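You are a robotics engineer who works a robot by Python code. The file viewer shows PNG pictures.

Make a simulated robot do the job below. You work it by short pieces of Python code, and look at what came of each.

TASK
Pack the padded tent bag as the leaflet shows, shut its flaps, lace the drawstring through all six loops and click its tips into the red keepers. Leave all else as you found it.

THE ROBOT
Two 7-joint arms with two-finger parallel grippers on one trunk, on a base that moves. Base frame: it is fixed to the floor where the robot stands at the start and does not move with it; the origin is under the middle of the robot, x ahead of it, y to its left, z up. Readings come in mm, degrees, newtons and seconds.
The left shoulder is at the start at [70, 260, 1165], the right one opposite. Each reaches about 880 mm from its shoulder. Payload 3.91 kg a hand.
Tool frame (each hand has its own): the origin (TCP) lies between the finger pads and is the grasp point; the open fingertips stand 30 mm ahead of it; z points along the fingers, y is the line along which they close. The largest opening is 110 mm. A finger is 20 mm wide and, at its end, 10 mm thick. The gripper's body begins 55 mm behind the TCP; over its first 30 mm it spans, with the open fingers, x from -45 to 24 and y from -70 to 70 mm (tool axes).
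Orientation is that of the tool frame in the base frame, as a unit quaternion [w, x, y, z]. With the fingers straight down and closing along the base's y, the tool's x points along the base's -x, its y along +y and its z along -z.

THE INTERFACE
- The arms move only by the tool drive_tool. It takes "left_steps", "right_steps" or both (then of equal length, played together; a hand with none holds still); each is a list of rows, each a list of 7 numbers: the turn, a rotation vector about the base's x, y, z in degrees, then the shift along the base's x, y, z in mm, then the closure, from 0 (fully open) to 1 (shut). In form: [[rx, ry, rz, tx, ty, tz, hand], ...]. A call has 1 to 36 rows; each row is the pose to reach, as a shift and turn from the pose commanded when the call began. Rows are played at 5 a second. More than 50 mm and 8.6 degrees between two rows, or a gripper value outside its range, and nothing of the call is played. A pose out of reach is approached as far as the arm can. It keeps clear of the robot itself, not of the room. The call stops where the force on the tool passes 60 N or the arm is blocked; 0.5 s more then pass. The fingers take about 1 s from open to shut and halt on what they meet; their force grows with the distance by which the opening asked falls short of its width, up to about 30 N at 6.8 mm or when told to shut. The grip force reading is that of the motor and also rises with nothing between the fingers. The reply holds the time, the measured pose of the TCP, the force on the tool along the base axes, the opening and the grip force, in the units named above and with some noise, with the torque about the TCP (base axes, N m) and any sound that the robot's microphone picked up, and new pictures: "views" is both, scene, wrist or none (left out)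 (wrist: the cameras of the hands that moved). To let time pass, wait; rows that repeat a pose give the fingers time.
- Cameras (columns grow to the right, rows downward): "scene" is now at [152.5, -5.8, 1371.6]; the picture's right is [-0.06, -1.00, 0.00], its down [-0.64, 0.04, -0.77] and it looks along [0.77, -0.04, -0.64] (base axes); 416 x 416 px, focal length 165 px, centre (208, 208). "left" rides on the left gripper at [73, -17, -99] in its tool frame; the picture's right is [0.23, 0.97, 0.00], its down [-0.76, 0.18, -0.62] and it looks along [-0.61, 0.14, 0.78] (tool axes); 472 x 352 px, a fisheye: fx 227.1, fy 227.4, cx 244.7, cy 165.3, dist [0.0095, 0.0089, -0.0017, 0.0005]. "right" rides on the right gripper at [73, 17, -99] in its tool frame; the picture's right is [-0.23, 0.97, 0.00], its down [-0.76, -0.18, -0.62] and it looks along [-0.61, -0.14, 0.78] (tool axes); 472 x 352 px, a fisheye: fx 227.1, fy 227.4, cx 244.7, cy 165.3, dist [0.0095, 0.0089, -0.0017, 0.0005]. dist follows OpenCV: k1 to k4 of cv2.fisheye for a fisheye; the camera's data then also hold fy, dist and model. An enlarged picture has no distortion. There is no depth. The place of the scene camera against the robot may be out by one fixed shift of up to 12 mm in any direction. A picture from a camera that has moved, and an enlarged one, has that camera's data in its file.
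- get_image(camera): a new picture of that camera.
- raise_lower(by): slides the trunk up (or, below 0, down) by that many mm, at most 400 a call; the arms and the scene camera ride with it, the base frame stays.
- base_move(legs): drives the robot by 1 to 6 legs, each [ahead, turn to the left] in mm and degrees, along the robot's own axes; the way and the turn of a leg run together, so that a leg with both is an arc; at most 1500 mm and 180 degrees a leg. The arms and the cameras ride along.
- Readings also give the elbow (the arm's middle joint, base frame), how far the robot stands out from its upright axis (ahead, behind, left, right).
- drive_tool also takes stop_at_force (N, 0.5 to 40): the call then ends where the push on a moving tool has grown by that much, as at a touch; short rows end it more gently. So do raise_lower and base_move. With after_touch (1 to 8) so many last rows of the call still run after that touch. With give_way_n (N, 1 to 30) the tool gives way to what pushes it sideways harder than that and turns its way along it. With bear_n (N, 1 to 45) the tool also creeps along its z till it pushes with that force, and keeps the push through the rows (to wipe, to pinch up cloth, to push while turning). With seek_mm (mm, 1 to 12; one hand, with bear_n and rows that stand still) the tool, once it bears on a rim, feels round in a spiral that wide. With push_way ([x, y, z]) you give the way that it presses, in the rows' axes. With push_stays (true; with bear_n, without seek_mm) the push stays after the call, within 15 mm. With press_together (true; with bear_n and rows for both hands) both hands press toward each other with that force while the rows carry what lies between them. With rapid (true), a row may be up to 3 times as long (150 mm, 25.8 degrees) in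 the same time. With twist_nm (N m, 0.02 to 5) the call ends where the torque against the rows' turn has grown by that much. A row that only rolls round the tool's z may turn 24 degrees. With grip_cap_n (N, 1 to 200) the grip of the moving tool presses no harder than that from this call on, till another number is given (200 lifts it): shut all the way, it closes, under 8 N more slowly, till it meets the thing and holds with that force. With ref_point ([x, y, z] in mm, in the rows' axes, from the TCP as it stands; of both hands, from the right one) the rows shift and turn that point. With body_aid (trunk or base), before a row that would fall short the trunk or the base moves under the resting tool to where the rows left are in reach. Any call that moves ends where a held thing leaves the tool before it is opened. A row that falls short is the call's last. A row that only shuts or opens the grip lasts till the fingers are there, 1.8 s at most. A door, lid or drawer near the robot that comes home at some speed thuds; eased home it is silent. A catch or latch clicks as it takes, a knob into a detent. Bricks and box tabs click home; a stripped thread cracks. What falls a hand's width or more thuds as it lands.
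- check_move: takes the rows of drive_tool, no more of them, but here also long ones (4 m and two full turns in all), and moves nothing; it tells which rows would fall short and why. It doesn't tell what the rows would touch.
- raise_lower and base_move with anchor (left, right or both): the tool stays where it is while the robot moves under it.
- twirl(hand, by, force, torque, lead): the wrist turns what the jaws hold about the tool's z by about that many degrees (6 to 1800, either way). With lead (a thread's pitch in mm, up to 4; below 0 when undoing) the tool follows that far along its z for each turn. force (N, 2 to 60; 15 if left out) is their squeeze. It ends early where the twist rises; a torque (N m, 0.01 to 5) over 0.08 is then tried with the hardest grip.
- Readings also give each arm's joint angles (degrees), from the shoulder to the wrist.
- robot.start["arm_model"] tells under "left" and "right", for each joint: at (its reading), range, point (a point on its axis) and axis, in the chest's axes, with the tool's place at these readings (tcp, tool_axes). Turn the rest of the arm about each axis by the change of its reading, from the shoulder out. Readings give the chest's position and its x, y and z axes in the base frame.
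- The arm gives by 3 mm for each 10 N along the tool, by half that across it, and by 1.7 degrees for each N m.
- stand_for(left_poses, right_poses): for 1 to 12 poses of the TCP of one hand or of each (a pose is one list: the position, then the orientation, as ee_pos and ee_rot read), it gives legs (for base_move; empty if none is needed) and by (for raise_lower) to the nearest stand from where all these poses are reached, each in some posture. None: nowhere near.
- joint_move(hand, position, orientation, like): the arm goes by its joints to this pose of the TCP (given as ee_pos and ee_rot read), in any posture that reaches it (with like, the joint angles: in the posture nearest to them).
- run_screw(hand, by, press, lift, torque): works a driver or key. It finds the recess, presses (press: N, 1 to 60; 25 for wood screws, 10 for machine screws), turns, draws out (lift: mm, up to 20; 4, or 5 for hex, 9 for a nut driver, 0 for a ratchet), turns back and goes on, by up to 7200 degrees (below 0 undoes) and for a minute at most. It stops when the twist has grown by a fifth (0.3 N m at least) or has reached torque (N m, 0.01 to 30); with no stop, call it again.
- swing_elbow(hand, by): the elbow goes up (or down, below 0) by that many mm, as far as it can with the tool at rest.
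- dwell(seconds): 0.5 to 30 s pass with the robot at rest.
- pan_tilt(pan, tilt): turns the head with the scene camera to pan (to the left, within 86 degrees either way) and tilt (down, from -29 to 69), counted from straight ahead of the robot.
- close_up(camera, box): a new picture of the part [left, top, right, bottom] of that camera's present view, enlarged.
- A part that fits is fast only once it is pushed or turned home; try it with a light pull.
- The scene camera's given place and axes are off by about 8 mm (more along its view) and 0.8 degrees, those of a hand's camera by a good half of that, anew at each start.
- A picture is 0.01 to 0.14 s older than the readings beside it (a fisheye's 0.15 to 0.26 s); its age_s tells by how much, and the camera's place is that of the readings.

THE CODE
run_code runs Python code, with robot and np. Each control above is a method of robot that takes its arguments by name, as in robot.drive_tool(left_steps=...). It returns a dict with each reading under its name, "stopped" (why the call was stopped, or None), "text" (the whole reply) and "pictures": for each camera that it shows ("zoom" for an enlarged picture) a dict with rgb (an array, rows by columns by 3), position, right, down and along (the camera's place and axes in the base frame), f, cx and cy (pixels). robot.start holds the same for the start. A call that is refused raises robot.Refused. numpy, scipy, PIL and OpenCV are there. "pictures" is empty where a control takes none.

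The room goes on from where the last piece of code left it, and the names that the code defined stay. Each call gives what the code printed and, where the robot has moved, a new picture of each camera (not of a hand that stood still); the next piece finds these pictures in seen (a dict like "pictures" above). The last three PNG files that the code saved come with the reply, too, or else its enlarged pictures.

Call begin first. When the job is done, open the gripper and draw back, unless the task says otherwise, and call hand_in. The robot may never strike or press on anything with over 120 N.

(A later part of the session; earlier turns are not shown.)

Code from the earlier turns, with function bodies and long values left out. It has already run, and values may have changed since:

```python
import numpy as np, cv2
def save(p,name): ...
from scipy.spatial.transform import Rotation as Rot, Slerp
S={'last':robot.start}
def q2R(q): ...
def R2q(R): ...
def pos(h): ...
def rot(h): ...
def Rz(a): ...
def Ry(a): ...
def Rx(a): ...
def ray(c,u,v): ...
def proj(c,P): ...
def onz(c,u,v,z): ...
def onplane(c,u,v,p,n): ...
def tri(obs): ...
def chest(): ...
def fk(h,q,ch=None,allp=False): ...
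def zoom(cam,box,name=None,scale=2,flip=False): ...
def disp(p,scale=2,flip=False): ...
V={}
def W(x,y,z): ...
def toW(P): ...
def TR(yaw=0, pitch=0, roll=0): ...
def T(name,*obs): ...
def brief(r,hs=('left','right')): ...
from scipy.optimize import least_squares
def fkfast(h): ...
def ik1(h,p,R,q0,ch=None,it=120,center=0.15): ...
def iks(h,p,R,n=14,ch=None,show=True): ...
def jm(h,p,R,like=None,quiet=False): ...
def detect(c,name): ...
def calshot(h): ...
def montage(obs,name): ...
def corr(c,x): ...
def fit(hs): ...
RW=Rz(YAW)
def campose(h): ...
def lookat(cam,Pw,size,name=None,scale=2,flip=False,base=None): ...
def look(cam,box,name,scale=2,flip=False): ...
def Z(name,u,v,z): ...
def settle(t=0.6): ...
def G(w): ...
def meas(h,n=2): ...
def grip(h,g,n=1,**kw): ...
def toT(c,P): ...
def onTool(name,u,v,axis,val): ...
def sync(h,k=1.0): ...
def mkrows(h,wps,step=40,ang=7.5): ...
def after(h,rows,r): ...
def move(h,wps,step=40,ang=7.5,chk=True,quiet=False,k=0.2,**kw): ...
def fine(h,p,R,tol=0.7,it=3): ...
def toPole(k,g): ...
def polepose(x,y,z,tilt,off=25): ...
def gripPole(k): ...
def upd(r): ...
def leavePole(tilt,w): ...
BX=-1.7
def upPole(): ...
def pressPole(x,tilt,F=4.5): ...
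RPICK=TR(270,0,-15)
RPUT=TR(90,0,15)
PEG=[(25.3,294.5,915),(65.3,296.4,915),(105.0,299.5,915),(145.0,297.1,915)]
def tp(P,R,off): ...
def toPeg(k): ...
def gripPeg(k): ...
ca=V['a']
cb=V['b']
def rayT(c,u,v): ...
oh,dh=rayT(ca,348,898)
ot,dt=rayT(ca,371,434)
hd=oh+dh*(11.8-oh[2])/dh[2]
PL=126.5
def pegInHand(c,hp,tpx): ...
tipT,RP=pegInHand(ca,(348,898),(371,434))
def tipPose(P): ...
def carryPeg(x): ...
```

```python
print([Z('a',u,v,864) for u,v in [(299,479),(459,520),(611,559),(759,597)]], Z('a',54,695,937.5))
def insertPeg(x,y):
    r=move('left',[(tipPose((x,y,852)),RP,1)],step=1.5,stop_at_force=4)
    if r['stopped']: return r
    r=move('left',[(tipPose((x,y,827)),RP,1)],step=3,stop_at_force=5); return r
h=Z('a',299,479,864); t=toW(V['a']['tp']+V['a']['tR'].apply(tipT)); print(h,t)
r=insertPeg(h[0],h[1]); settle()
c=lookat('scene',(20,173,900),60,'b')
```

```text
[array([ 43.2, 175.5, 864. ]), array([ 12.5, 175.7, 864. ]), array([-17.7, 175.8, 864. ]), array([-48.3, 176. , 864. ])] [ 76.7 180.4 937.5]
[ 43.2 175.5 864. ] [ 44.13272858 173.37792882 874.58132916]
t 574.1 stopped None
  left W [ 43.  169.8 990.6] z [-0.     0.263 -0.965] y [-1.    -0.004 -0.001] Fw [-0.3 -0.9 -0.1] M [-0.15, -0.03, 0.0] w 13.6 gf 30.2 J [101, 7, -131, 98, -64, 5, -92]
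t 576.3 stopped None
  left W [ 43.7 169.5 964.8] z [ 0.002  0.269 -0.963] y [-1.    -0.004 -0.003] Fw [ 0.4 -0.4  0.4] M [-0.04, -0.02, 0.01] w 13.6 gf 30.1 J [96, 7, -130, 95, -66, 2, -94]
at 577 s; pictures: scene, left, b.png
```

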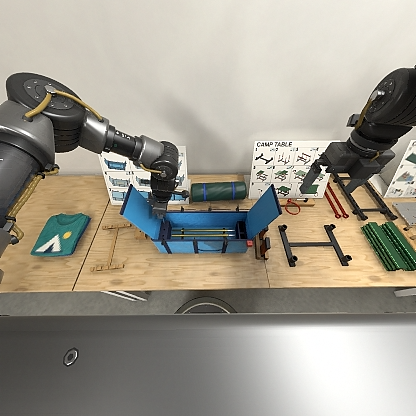

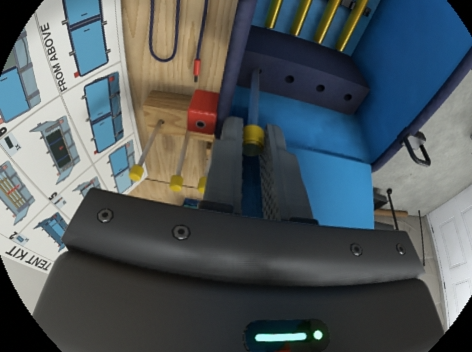

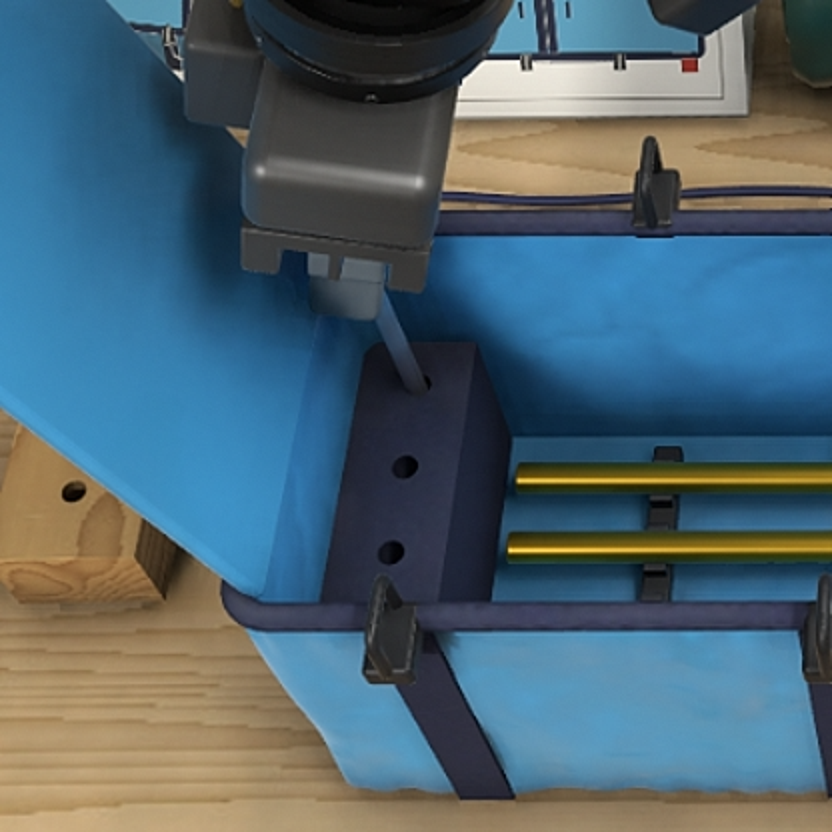

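```python
grip('left',G(24),3)
sync('left'); move('left',[(pos('left')+RW.apply([0,-8,25]),None,None)],step=8,quiet=True); settle()
c=lookat('left',(20,173,900),130,'a')
RPR=TR(90,0,7)
def pressPeg(x,y=172.5,F=4.5):
    p=tp((x,y,938),RPR,30); move('left',[(tp((x,y,955),RPR,30),RPR,1),(p,RPR,1)],step=6,ang=4,quiet=True); fine('left',toW(p),RPR,tol=1)
    r=move('left',[(tp((x,y,928),RPR,30),RPR,1)],step=2,stop_at_force=F,quiet=True)
    if not r['stopped']: r=move('left',[(tp((x,y,912),RPR,30),RPR,1)],step=0.6,stop_at_force=F)
    sync('left'); move('left',[(pos('left')+[0,0,25],None,None)],step=6,quiet=True)
pressPeg(43.2)
settle(); c=lookat('scene',(20,173,900),60,'b')
```

```text
t 578.1 stopped None
  left W [ 44.  169.3 964.5] z [ 0.002  0.269 -0.963] y [-1.    -0.004 -0.003] Fw [-0.5 -0.2  0.3] M [-0.03, -0.02, 0.02] w 23.5 gf 0.0 J [96, 7, -130, 95, -66, 2, -94]
t 592.3 stopped stopped in row 17 (left hand): the force on the tool changed by as much as was asked; the commanded pose now lies on the row's line, as far along as the tool got
  left W [ 43.4 168.7 951.1] z [-0.001  0.123 -0.992] y [-1.     0.005  0.002] Fw [-0.8 -0.4 -0.1] M [0.01, 0.05, -0.04] w 0.3 gf 23.6 J [94, 14, -126, 97, -62, -1, -99]
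at 594 s; pictures: scene, left, a.png, b.png
```

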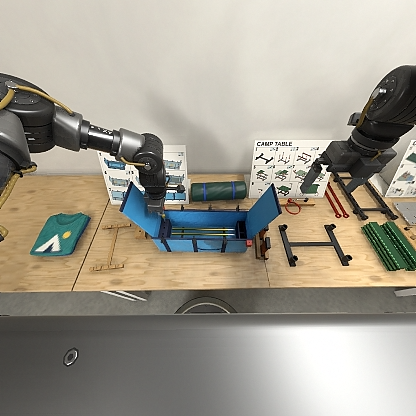

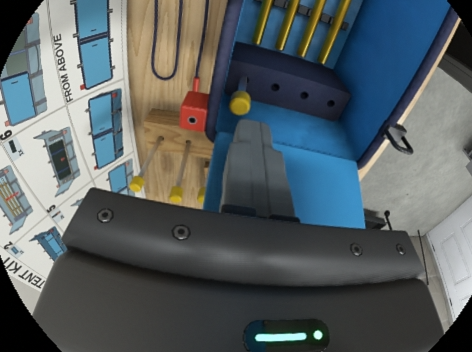

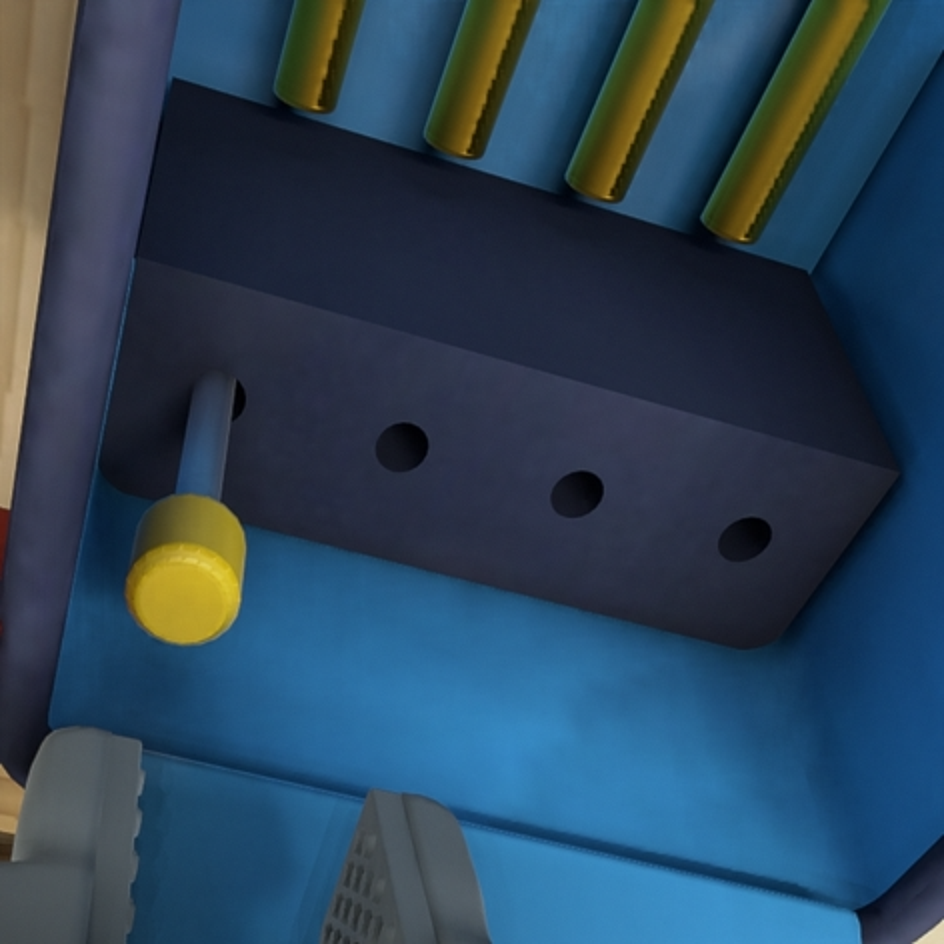

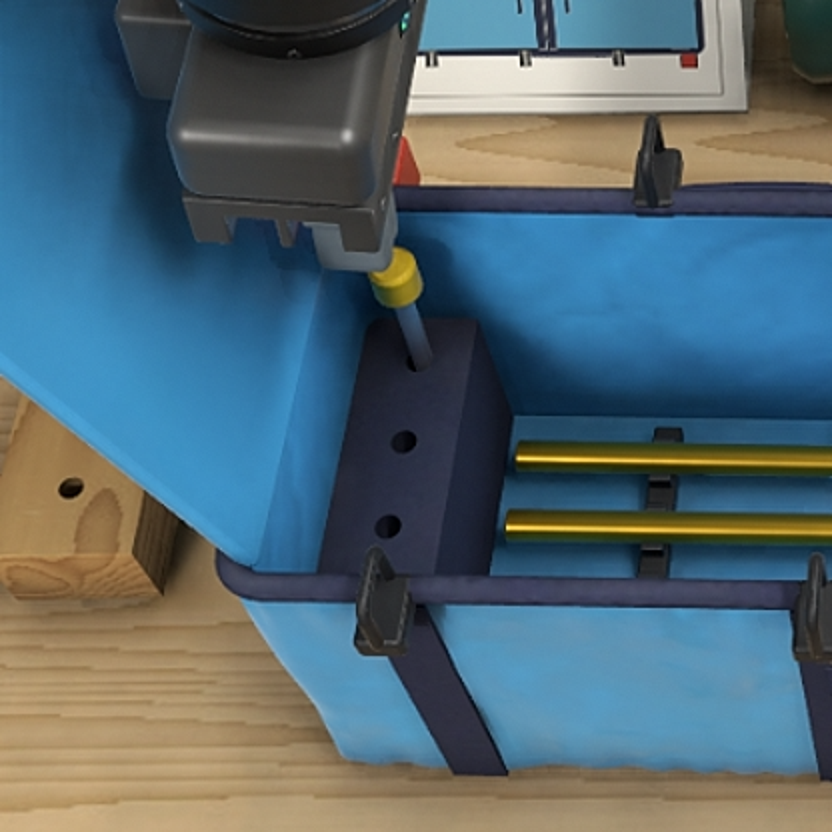

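```python
print('at a',[Z('a',u,v,864) for u,v in [(402,447),(577,494),(744,538)]])
c=lookat('left',(0,173,890),150,'c')
move('left',[(W(10,120,1030),TR(90,0,10),G(60))],quiet=True); settle()
c=lookat('left',(10,173,890),150,'a')
c=lookat('scene',(0,0,900),130,'b')
```

```text
at a [array([ 20.4, 177.9, 864. ]), array([-10.2, 178.8, 864. ]), array([-40.6, 179.6, 864. ])]
at 596 s; pictures: scene, left, c.png, a.png, b.png
```

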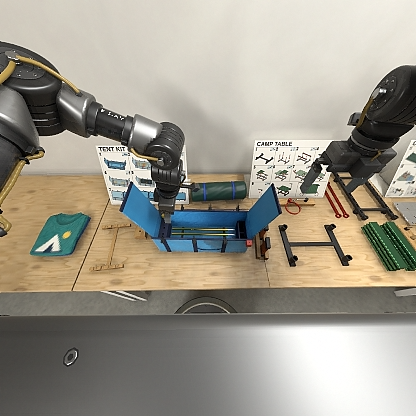

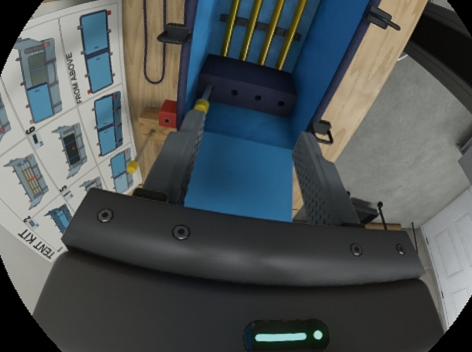

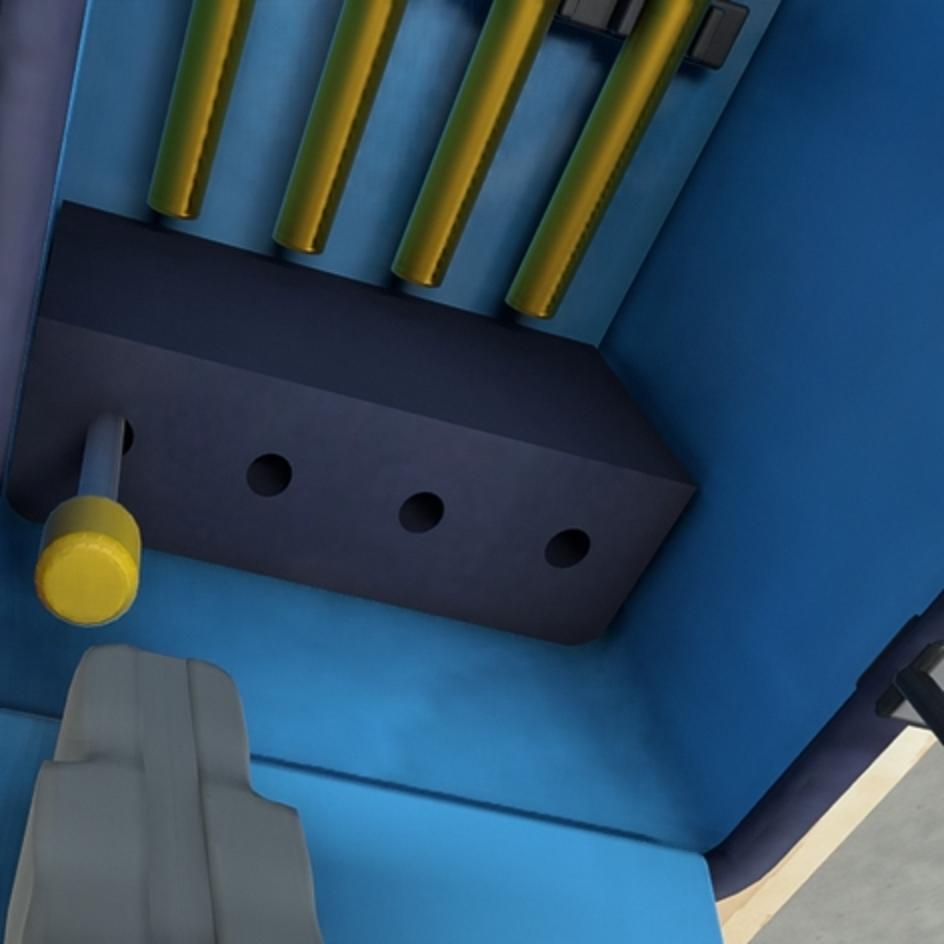

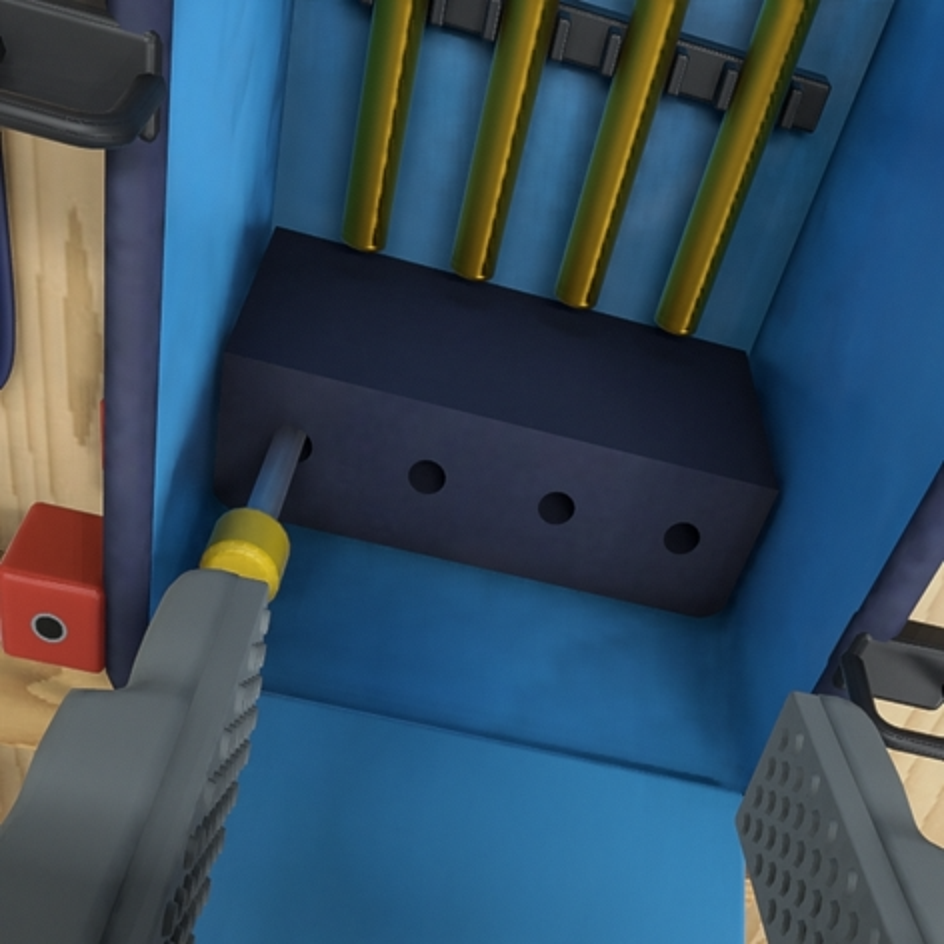

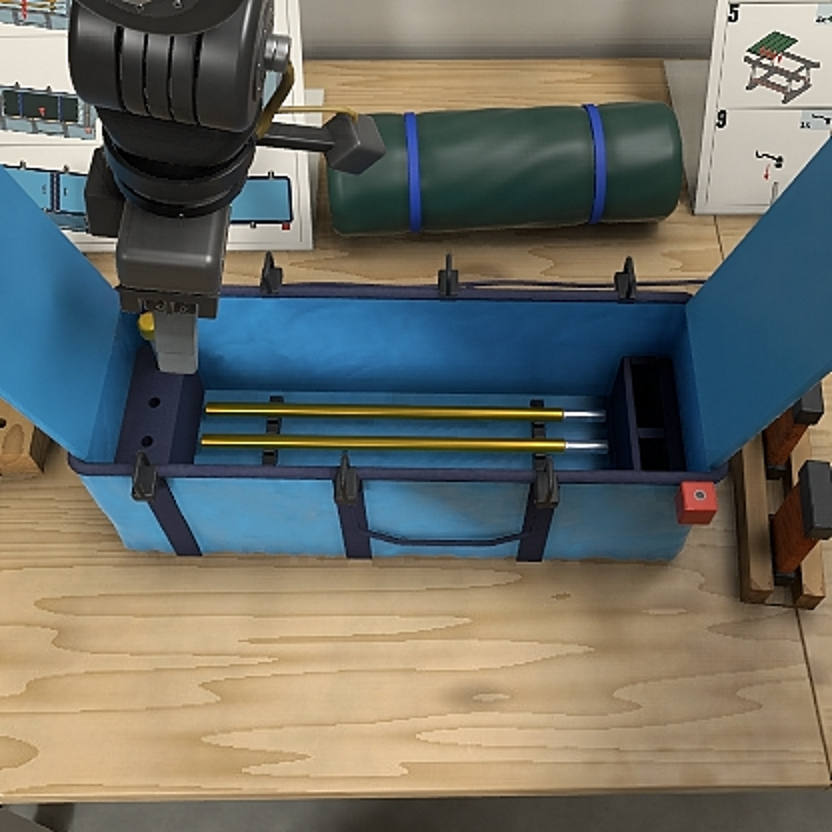

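```python
BAG=[0,0,0]
def Bg(x,y,z):
    return Rz(BAG[2]).apply([x,y,z])+[BAG[0],BAG[1],0]
def fitbag(pairs):
    def res(b):
        return np.concatenate([(Rz(b[2]).apply([*m[:2],0])[:2]+b[:2]-np.array(w[:2])) for m,w in pairs])
    s=least_squares(res,np.array(BAG,float)); BAG[:]=list(s.x); print('BAG',np.round(s.x,2),np.round(s.fun,1))
pa=[((15,173.6),Z('a',427,477,864)),((-15,173.6),Z('a',556,508,864)),((-45,173.6),Z('a',682,538,864)),((77.3,179),Z('a',48,627,937.5)),
 ((15,173.6),Z('c',269,475,864)),((-15,173.6),Z('c',421,512,864)),((-45,173.6),Z('c',567,548,864))]
print(pa); fitbag(pa)
print('head',Z('c',87,585,921),Z('a',240,580,921))
def pressPeg(P,F=4.5):
    x,y=P[:2]
    p=tp((x,y,936),RPR,30); move('left',[(tp((x,y,955),RPR,30),RPR,1),(p,RPR,1)],step=10,ang=4,quiet=True); fine('left',toW(p),RPR,tol=1)
    r=move('left',[(tp((x,y,926),RPR,30),RPR,1)],step=2,stop_at_force=F,quiet=True)
    if not r['stopped']: r=move('left',[(tp((x,y,910),RPR,30),RPR,1)],step=0.6,stop_at_force=F)
    sync('left'); move('left',[(pos('left')+[0,0,25],None,None)],step=6,quiet=True)
move('left',[(W(40,150,1010),None,1)],quiet=True)
pressPeg(Z('c',87,585,921)+[0,-1,0],F=10)
settle(); c=lookat('left',(10,173,890),150,'c')
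```

```text
[((15, 173.6), array([ 21.6, 176.9, 864. ])), ((-15, 173.6), array([ -8.6, 177.8, 864. ])), ((-45, 173.6), array([-39.1, 178.7, 864. ])), ((77.3, 179), array([ 85.2, 179.2, 937.5])), ((15, 173.6), array([ 20.2, 175.7, 864. ])), ((-15, 173.6), array([-10.1, 176.5, 864. ])), ((-45, 173.6), array([-40.6, 177.4, 864. ]))]
BAG [-0.08  3.13 -1.96] [-0.7 -0.8 -0.5 -0.7 -0.  -0.5 -1.9  0.2  0.7  0.4  1.   0.6  1.5  0.8]
head [ 53.  172.1 921. ] [ 54.  173.1 921. ]
t 610.2 stopped stopped in row 15 (left hand): the force on the tool changed by as much as was asked; the commanded pose now lies on the row's line, as far along as the tool got
  left W [ 53.2 167.  952.4] z [ 0.004  0.12  -0.993] y [-1.    -0.    -0.004] Fw [0.  0.3 1. ] M [0.03, 0.01, 0.01] w 0.0 gf 21.3 J [93, 14, -124, 94, -63, -1, -101]
at 612 s; pictures: scene, left, c.png
```

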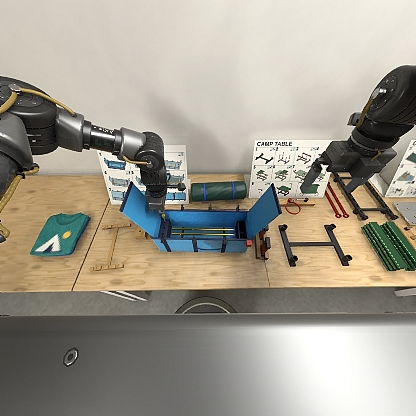

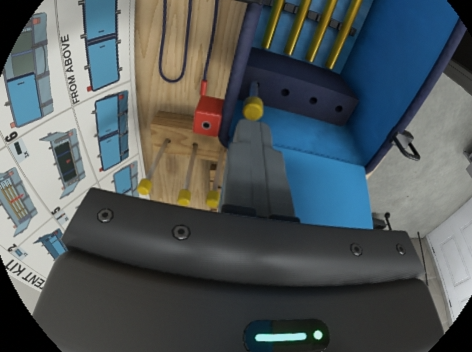

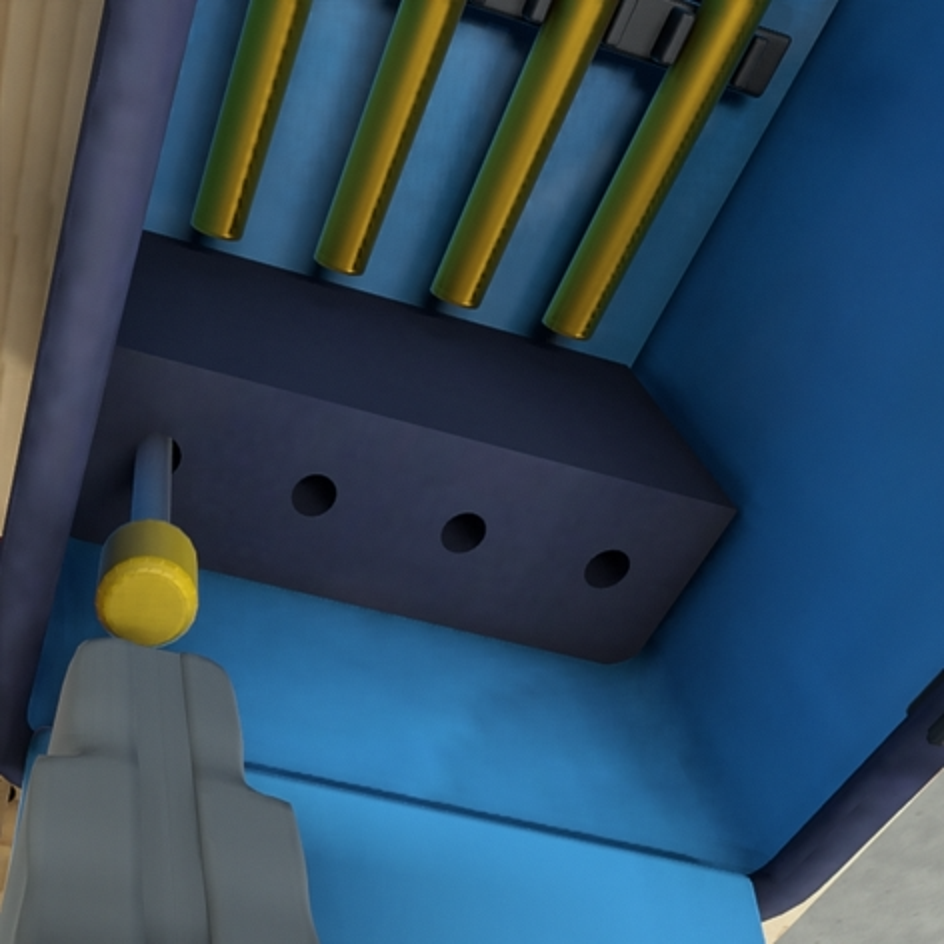

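```python
PEG[1]=(65.3,293.5,915)
toPeg(1); gripPeg(1)
c=look('left',[190,0,350,160],'a')
```

```text
CHECK: left hand would fall short: row 30, 31, 32, 33 (row 30: joint 3, 7 at its end (1 is at the shoulder); short by 9.0 mm and 127.0 degrees; another posture of the arm reaches the last pose; with body_aid the robot looks for a place from which the rows are in reach)
Traceback (most recent call last):
  File "code61", line 3, in <module>
    toPeg(1); gripPeg(1)
    ~~~~~^^^
  File "code53", line 7, in toPeg
    move('left',[(W(0,50,1050),TR(90),g),(W(0,60,1200),TR(110),g),(W(10,370,1210),TR(220),g),(W(P[0],370,1050),RPICK,g),(tp(P+[0,10,50],RPICK,18),RPICK,g)],quiet=True)
    ~~~~^^^^^^^^^^^^^^^^^^^^^^^^^^^^^^^^^^^^^^^^^^^^^^^^^^^^^^^^^^^^^^^^^^^^^^^^^^^^^^^^^^^^^^^^^^^^^^^^^^^^^^^^^^^^^^^^^^^^^^^^^^^^^^^^^^^^^^^^^^^^^^^^^^^^^^^^^^^^^^^
  File "code31", line 34, in move
    print('CHECK:',t); raise Exception('not in reach')
                       ^^^^^^^^^^^^^^^^^^^^^^^^^^^^^^^
Exception: not in reach
at 612 s; pictures: scene
```

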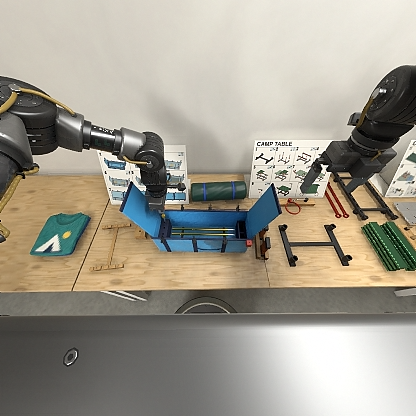

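```python
def move(h,wps,step=40,ang=7.5,chk=True,quiet=False,k=0.2,**kw):
    rows=mkrows(h,wps,step,ang)
    if len(rows)>36 or (len(wps)>1 and max(np.linalg.norm(r[:3]) for r in rows)>150):
        assert len(wps)>1,len(rows)
        m=len(wps)//2; r=move(h,wps[:m],step,ang,chk,True,k,**kw)
        if r.get('stopped'): return r
        return move(h,wps[m:],step,ang,chk,quiet,k,**kw)
    if chk:
        t=robot.check_move(**{h+'_steps':rows})['text']
        if 'every row is in reach' not in t:
            print('CHECK:',t); raise Exception('not in reach')
    r=upd(robot.drive_tool(**{h+'_steps':rows},**kw)); after(h,rows,r); sync(h,k)
    if not quiet or r.get('stopped') or 'heard' in r['text'] or 'reach' in r['text']: brief(r,(h,))
    return r
toPeg(1); gripPeg(1)
c=look('left',[190,0,350,160],'a')
```

```text
t 628.9 stopped stopped in row 4 (left hand): the force on the tool changed by as much as was asked; the commanded pose now lies on the row's line, as far along as the tool got
  left W [ 65.2 297.8 947.7] z [-0.001 -0.258 -0.966] y [ 1.    -0.    -0.001] Fw [0.1 0.8 0.2] M [0.01, 0.02, -0.03] w 35.9 gf 0.0 J [90, 44, -120, 93, -49, 8, 50]
Traceback (most recent call last):
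  File "code62", line 16, in <module>
    toPeg(1); gripPeg(1)
              ~~~~~~~^^^
  File "code54", line 5, in gripPeg
    r=move('left',[(p,RPICK,None)],step=4,stop_at_force=4,quiet=True); assert not r['stopped']
                                                                              ^^^^^^^^^^^^^^^^
AssertionError
at 629 s; pictures: scene, left
```

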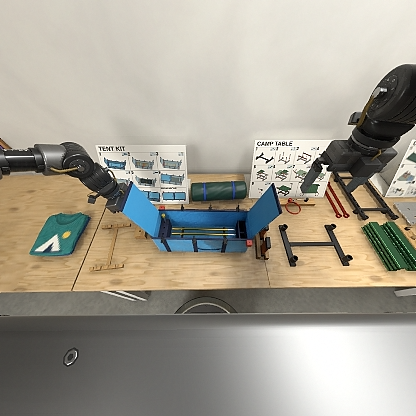

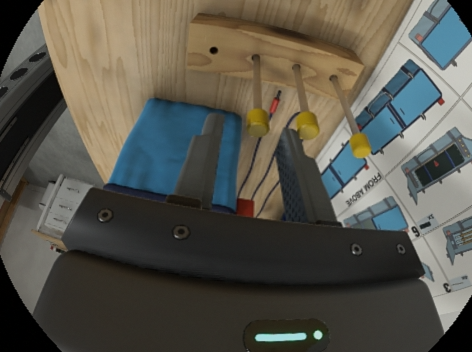

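```python
move('left',[(pos('left')+[0,0,12],None,None)],step=4,quiet=True)
grip('left',G(27),2)
p=tp(np.array(PEG[1])+[0.8,0,28],RPICK,18); fine('left',toW(p),RPICK)
PEG[1]=(66.0,293.5,915)
gripPeg(1)
c=look('left',[190,0,350,160],'a')
```

```text
t 630.8 stopped None
  left W [ 65.6 295.9 963.5] z [-0.001 -0.257 -0.966] y [ 1.    -0.008  0.001] Fw [0.2 0.7 0. ] M [-0.02, 0.01, -0.02] w 26.8 gf 0.0 J [92, 44, -120, 94, -50, 9, 50]
t 642.0 stopped None
  left W [ 65.3 297.8 931.4] z [ 0.003 -0.257 -0.966] y [1.    0.    0.003] Fw [ 0.2 -0.   0.1] M [0.01, 0.0, 0.0] w 13.8 gf 29.9 J [88, 43, -120, 91, -48, 7, 48]
t 645.0 stopped None
  left W [ 66.5 298.7 980.1] z [ 0.003 -0.257 -0.966] y [1.    0.003 0.003] Fw [ 0.1 -0.  -0.9] M [0.02, -0.02, 0.01] w 13.8 gf 30.3 J [93, 45, -119, 96, -52, 9, 51]
at 647 s; pictures: scene, left, a.png
```

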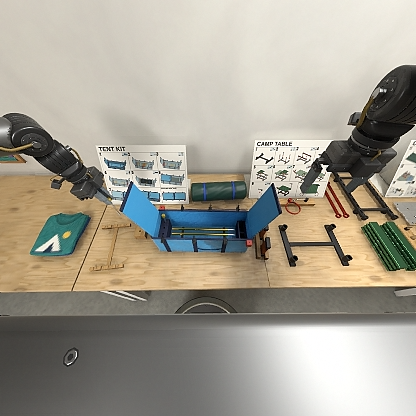

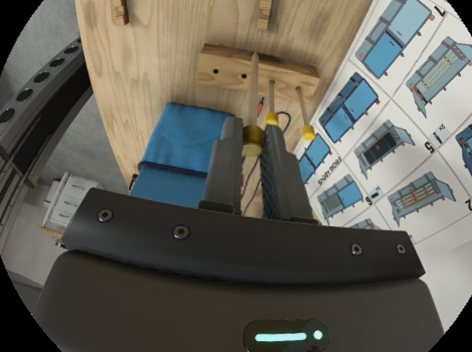

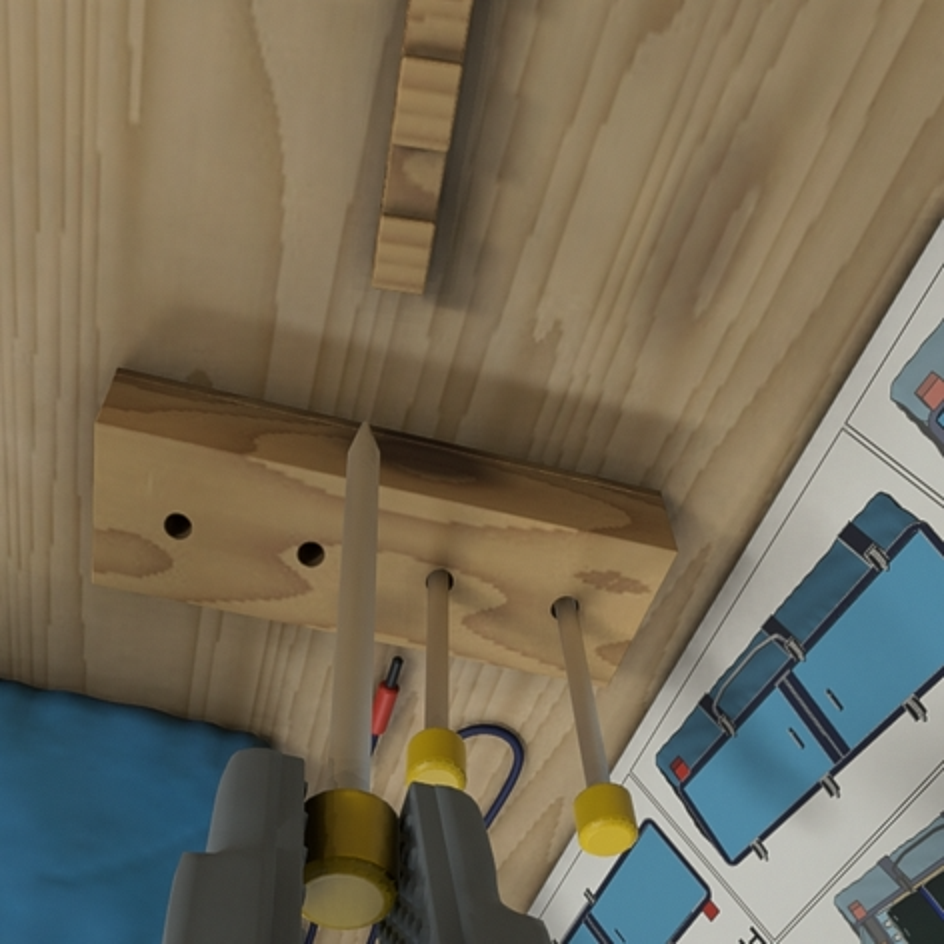

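```python
tipT,RP=pegInHand(V['a'],(348,900),(365,421))
def carryPeg(P):
    x,y=P[:2]
    move('left',[(W(10,380,1290),TR(230,0,-10),1),(W(0,200,1300),TR(140),1),(W(0,90,1290),RP,1),(tipPose((x,120,940)),RP,1),(tipPose((x,y,930)),RP,1),(tipPose((x,y,885)),RP,1)],step=35,quiet=True)
    fine('left',toW(tipPose((x,y,874))),RP); brief(S['last'],('left',))
    lookat('left',(x,173,880),130,'a'); lookat('scene',(x,173,900),50,'b')
carryPeg(Bg(-15,172.3,0))
```

```text
head [-2.96686004  0.86234515 11.8       ] tip [ 32.46495235  -0.48834609 133.22904226] corr deg 1.4065651415931748
t 662.3 stopped None
  left W [  -8.4  168.7 1010.7] z [-0.013  0.287 -0.958] y [-1.    -0.001  0.014] Fw [-0.8 -0.1 -0.3] M [0.0, 0.0, 0.02] w 13.8 gf 29.8 J [104, 7, -130, 111, -66, 4, -82]
at 662 s; pictures: scene, left, a.png, b.png
```

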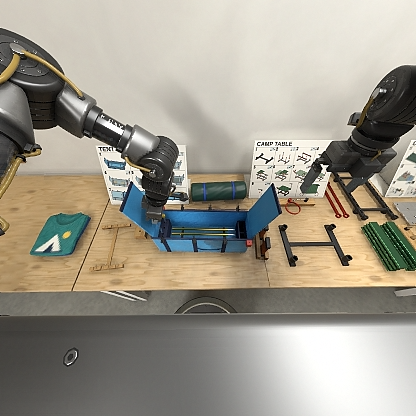

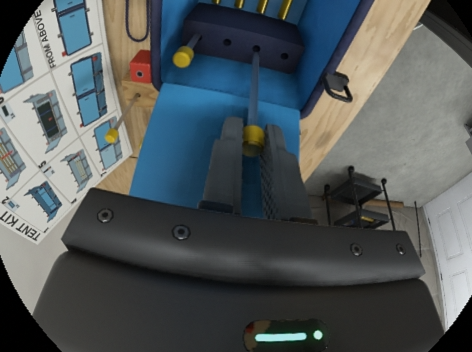

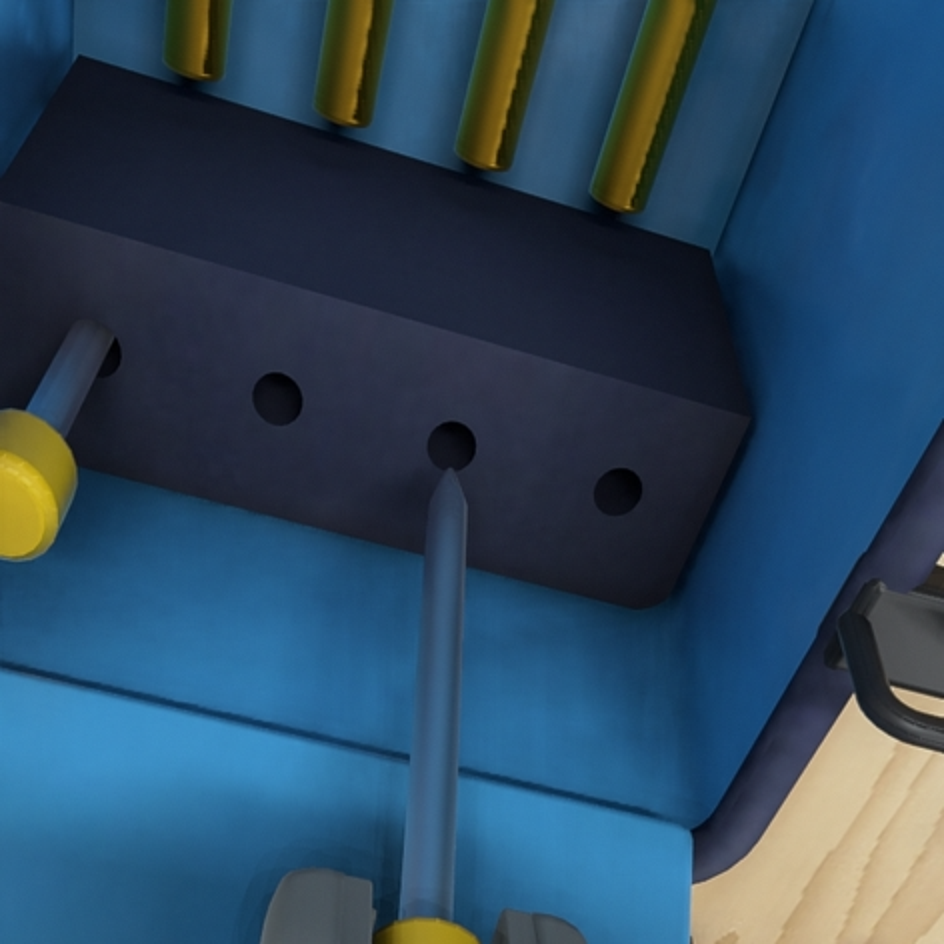

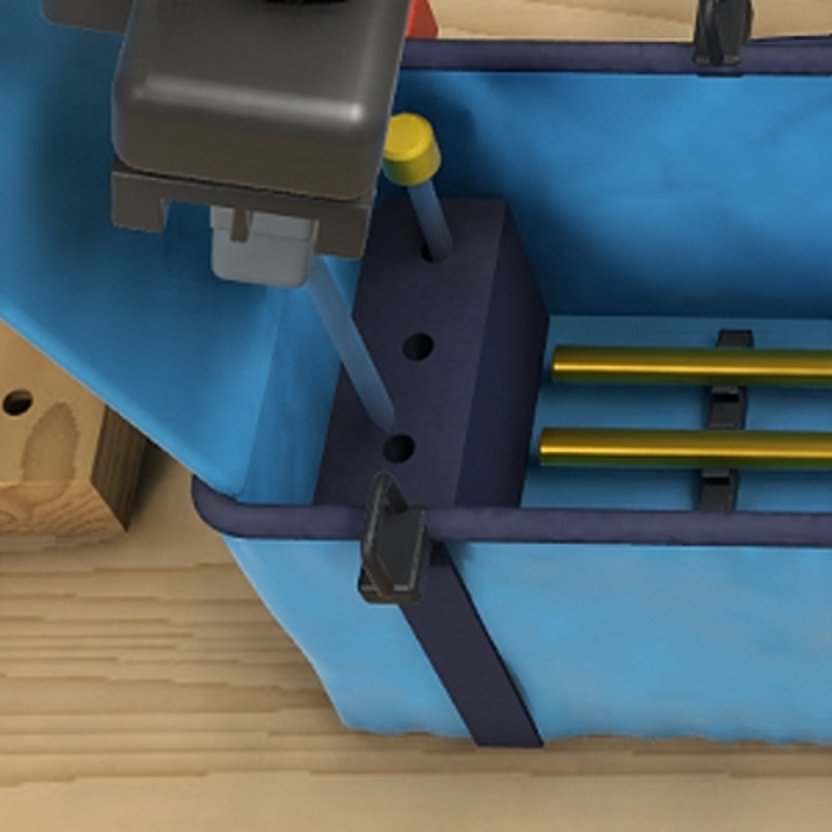

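```python
h=Z('a',451,446,864); t=toW(V['a']['tp']+V['a']['tR'].apply(tipT)); print(h,t)
x,y=h[0],h[1]-1.3
r=insertPeg(x,y)
if not r['stopped']:
    r=move('left',[(tipPose((x,y,803)),RP,1)],step=3,stop_at_force=5)
    if not r['stopped']: r=move('left',[(tipPose((x,y,785)),RP,1)],step=0.8,stop_at_force=10)
settle(); print(toW(pos('left')+rot('left').apply(tipT)))
c=lookat('scene',(20,173,900),60,'b')
```

```text
[ -8.5 176.5 864. ] [ -9.76442401 175.88706966 873.76483647]
t 665.7 stopped None
  left W [ -8.7 170.9 988.8] z [-0.013  0.287 -0.958] y [-1.    -0.001  0.014] Fw [-0.  -0.2 -0.1] M [0.01, 0.01, 0.02] w 13.7 gf 30.0 J [102, 7, -131, 109, -66, 2, -82]
t 668.0 stopped None
  left W [ -7.9 168.8 964.5] z [-0.01  0.28 -0.96] y [-1.    -0.003  0.009] Fw [-0.7  0.1 -1.6] M [0.0, 0.08, 0.02] w 13.7 gf 29.9 J [96, 8, -129, 106, -68, -2, -84]
t 670.2 stopped None
  left W [ -7.4 169.4 939.7] z [-0.007  0.28  -0.96 ] y [-1.    -0.003  0.007] Fw [-0.7 -0.   0.5] M [0.01, 0.0, -0.02] w 13.7 gf 29.5 J [94, 7, -130, 104, -67, -4, -86]
t 673.9 stopped stopped in row 16 (left hand): the force on the tool changed by as much as was asked; the commanded pose now lies on the row's line, as far along as the tool got
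  left W [ -7.5 167.  932.1] z [-0.005  0.286 -0.958] y [-1.    -0.002  0.005] Fw [ 0.1  0.2 -0.4] M [0.04, 0.01, -0.01] w 13.7 gf 30.4 J [92, 6, -130, 102, -67, -4, -86]
[ -8.23454868 175.90084617 795.94510732]
at 674 s; pictures: scene, left, b.png
```

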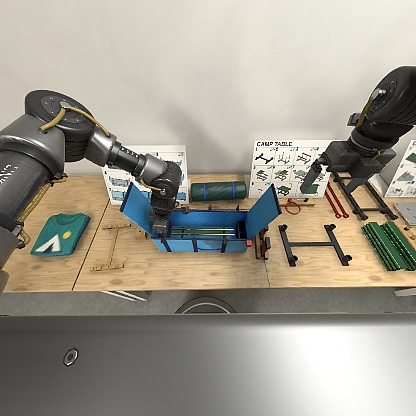

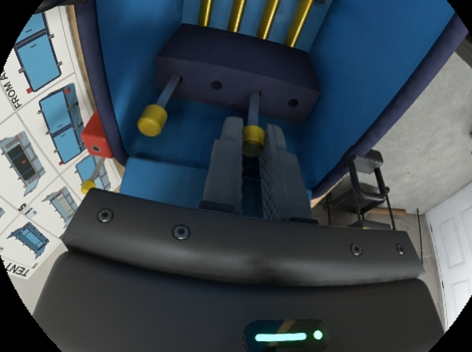

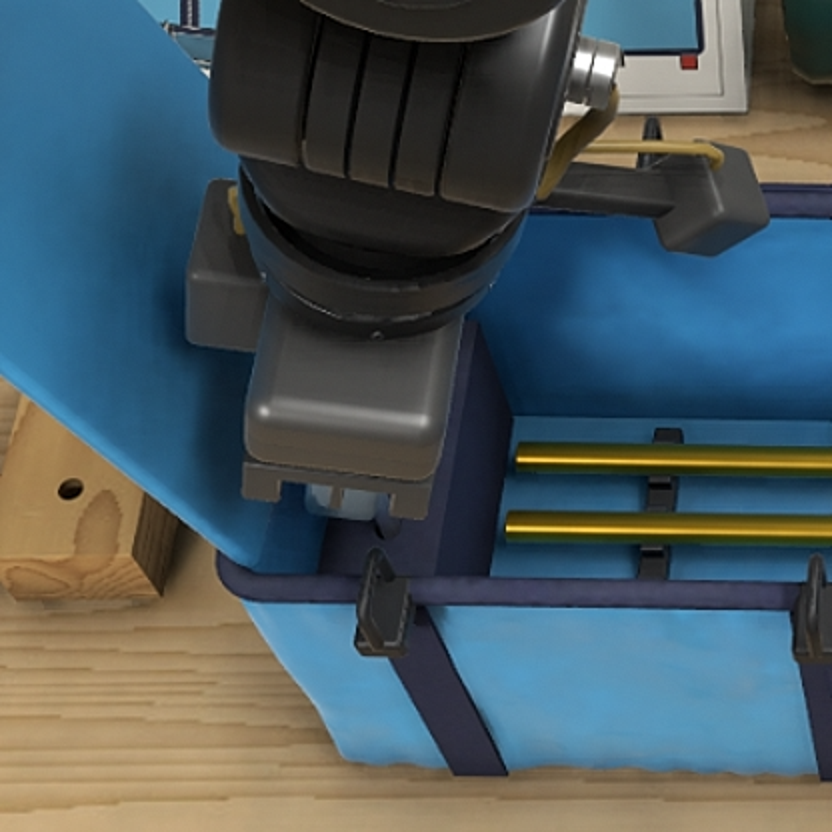

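```python
grip('left',G(22),3)
sync('left'); move('left',[(pos('left')+RW.apply([0,-4,45]),None,None)],step=5,stop_at_force=5)
def toPeg(k):
    g=G(27); P=np.array(PEG[k])
    move('left',[(W(0,100,1050),TR(90),g),(W(0,60,1200),TR(110),g),(W(10,370,1210),TR(220),g),(W(P[0],370,1050),RPICK,g),(tp(P+[0,10,50],RPICK,18),RPICK,g)],quiet=True)
    p=tp(P+[0,0,28],RPICK,18); move('left',[(p,RPICK,g)],step=10,quiet=True); fine('left',toW(p),RPICK)
PEG[2]=(103.5,297.5,915)
toPeg(2); c=lookat('left',PEG[2],150,'a')
```

```text
t 675.4 stopped None
  left W [ -7.7 169.  932.8] z [-0.007  0.285 -0.958] y [-1.    -0.005  0.006] Fw [ 1.1  0.2 -0.9] M [0.02, -0.02, -0.01] w 21.4 gf 0.2 J [92, 7, -130, 103, -67, -4, -86]
t 678.0 stopped None
  left W [ -6.8 166.2 978. ] z [-0.003  0.285 -0.959] y [-1.     0.001  0.004] Fw [-0.2 -0.5  0.9] M [-0.02, 0.02, 0.0] w 21.4 gf 0.0 J [98, 8, -127, 107, -69, -1, -83]
at 693 s; pictures: scene, left, a.png
```

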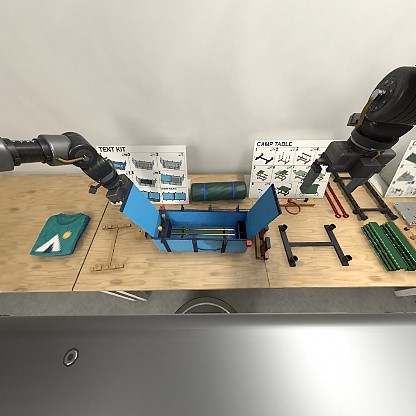

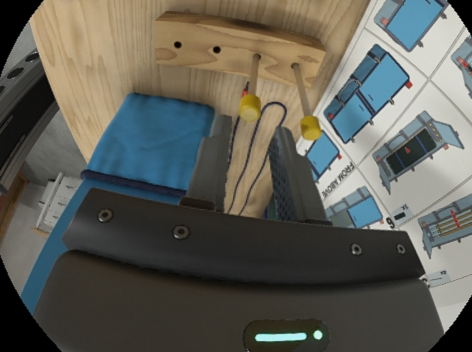

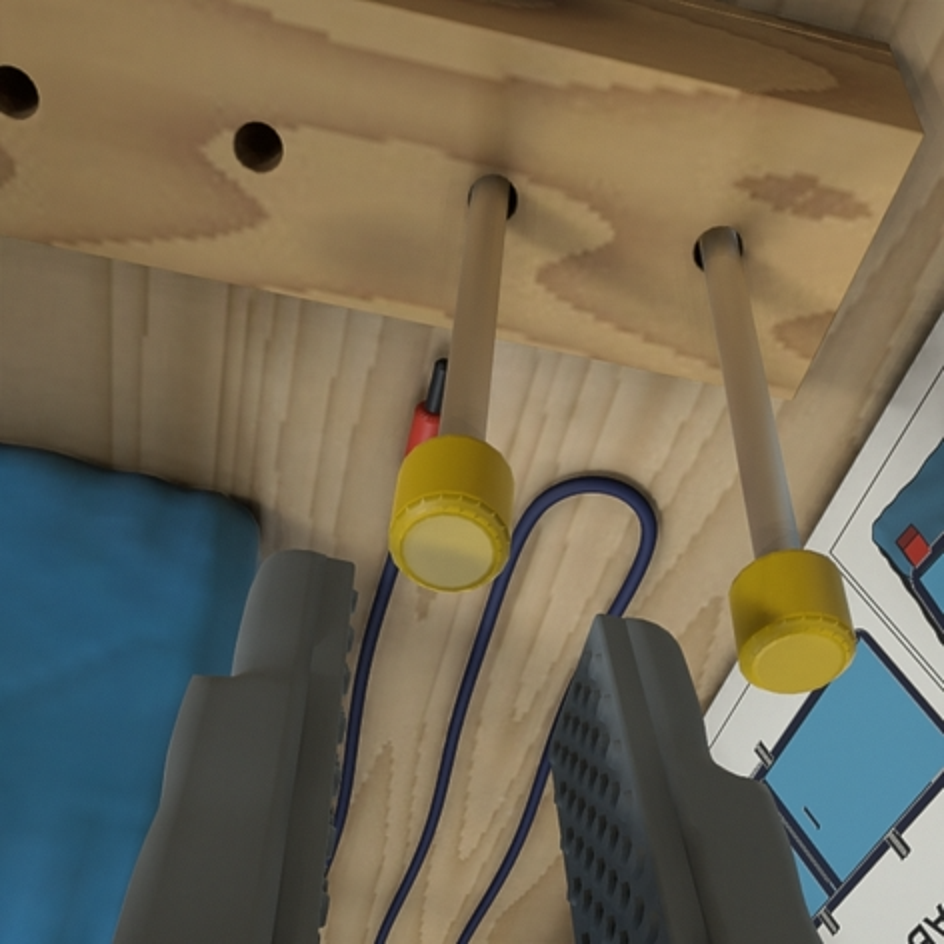

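```python
print(Z('a',448,550,922),Z('a',493,199,829),Z('a',799,660,922),Z('a',718,250,829))
PEG[2]=(104.2,299.0,915)
gripPeg(2)
c=look('left',[190,0,350,160],'a')
```

```text
[101.2 299.  922. ] [105.3 296.9 829. ] [149.5 292.3 922. ] [145.2 297.2 829. ]
t 698.2 stopped None
  left W [102.7 303.6 933. ] z [-0.002 -0.256 -0.967] y [ 1.    -0.003 -0.001] Fw [-0.7  0.1  0.6] M [-0.04, 0.03, -0.02] w 13.6 gf 29.4 J [87, 39, -120, 81, -48, 13, 44]
t 701.2 stopped None
  left W [104.4 302.6 984.1] z [-0.003 -0.254 -0.967] y [ 1.    -0.003 -0.002] Fw [ 0.3 -0.  -0.3] M [0.0, 0.01, 0.01] w 13.6 gf 30.0 J [93, 41, -118, 86, -53, 14, 46]
at 703 s; pictures: scene, left, a.png
```

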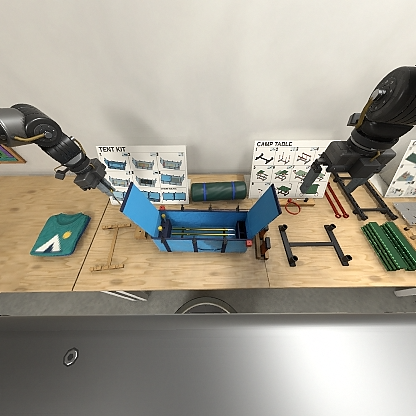

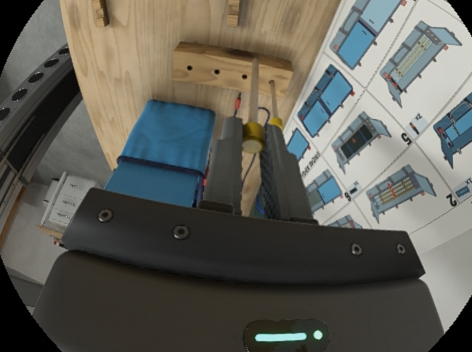

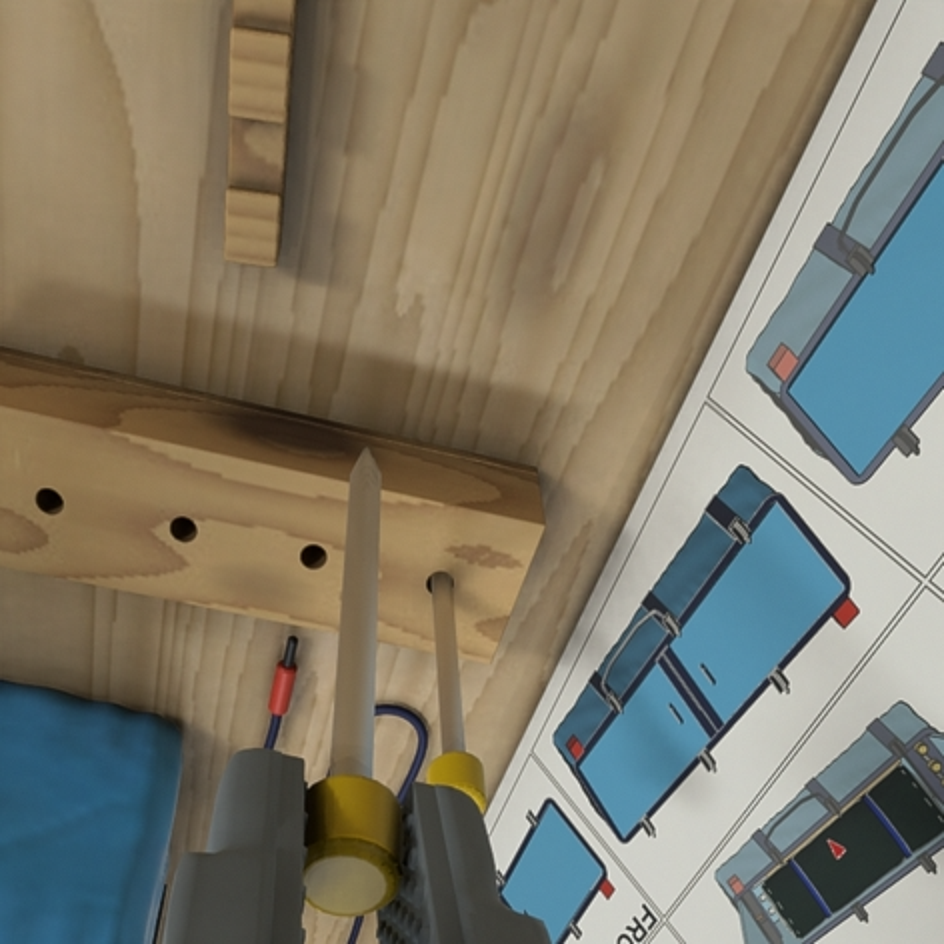

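```python
tipT,RP=pegInHand(V['a'],(348,885),(367,447))
carryPeg(Bg(15,172.3,0))
```

```text
head [-1.68387585 -0.47963384 11.8       ] tip [ 27.20252262  -0.15668728 134.95730465] corr deg 1.8055826730383402
t 718.5 stopped None
  left W [  20.4  170.1 1012.5] z [ 0.007  0.23  -0.973] y [-1.    -0.004 -0.008] Fw [0.1 0.2 0. ] M [0.02, -0.01, -0.05] w 13.6 gf 29.8 J [104, 10, -129, 107, -65, 4, -88]
at 718 s; pictures: scene, left, a.png, b.png
```

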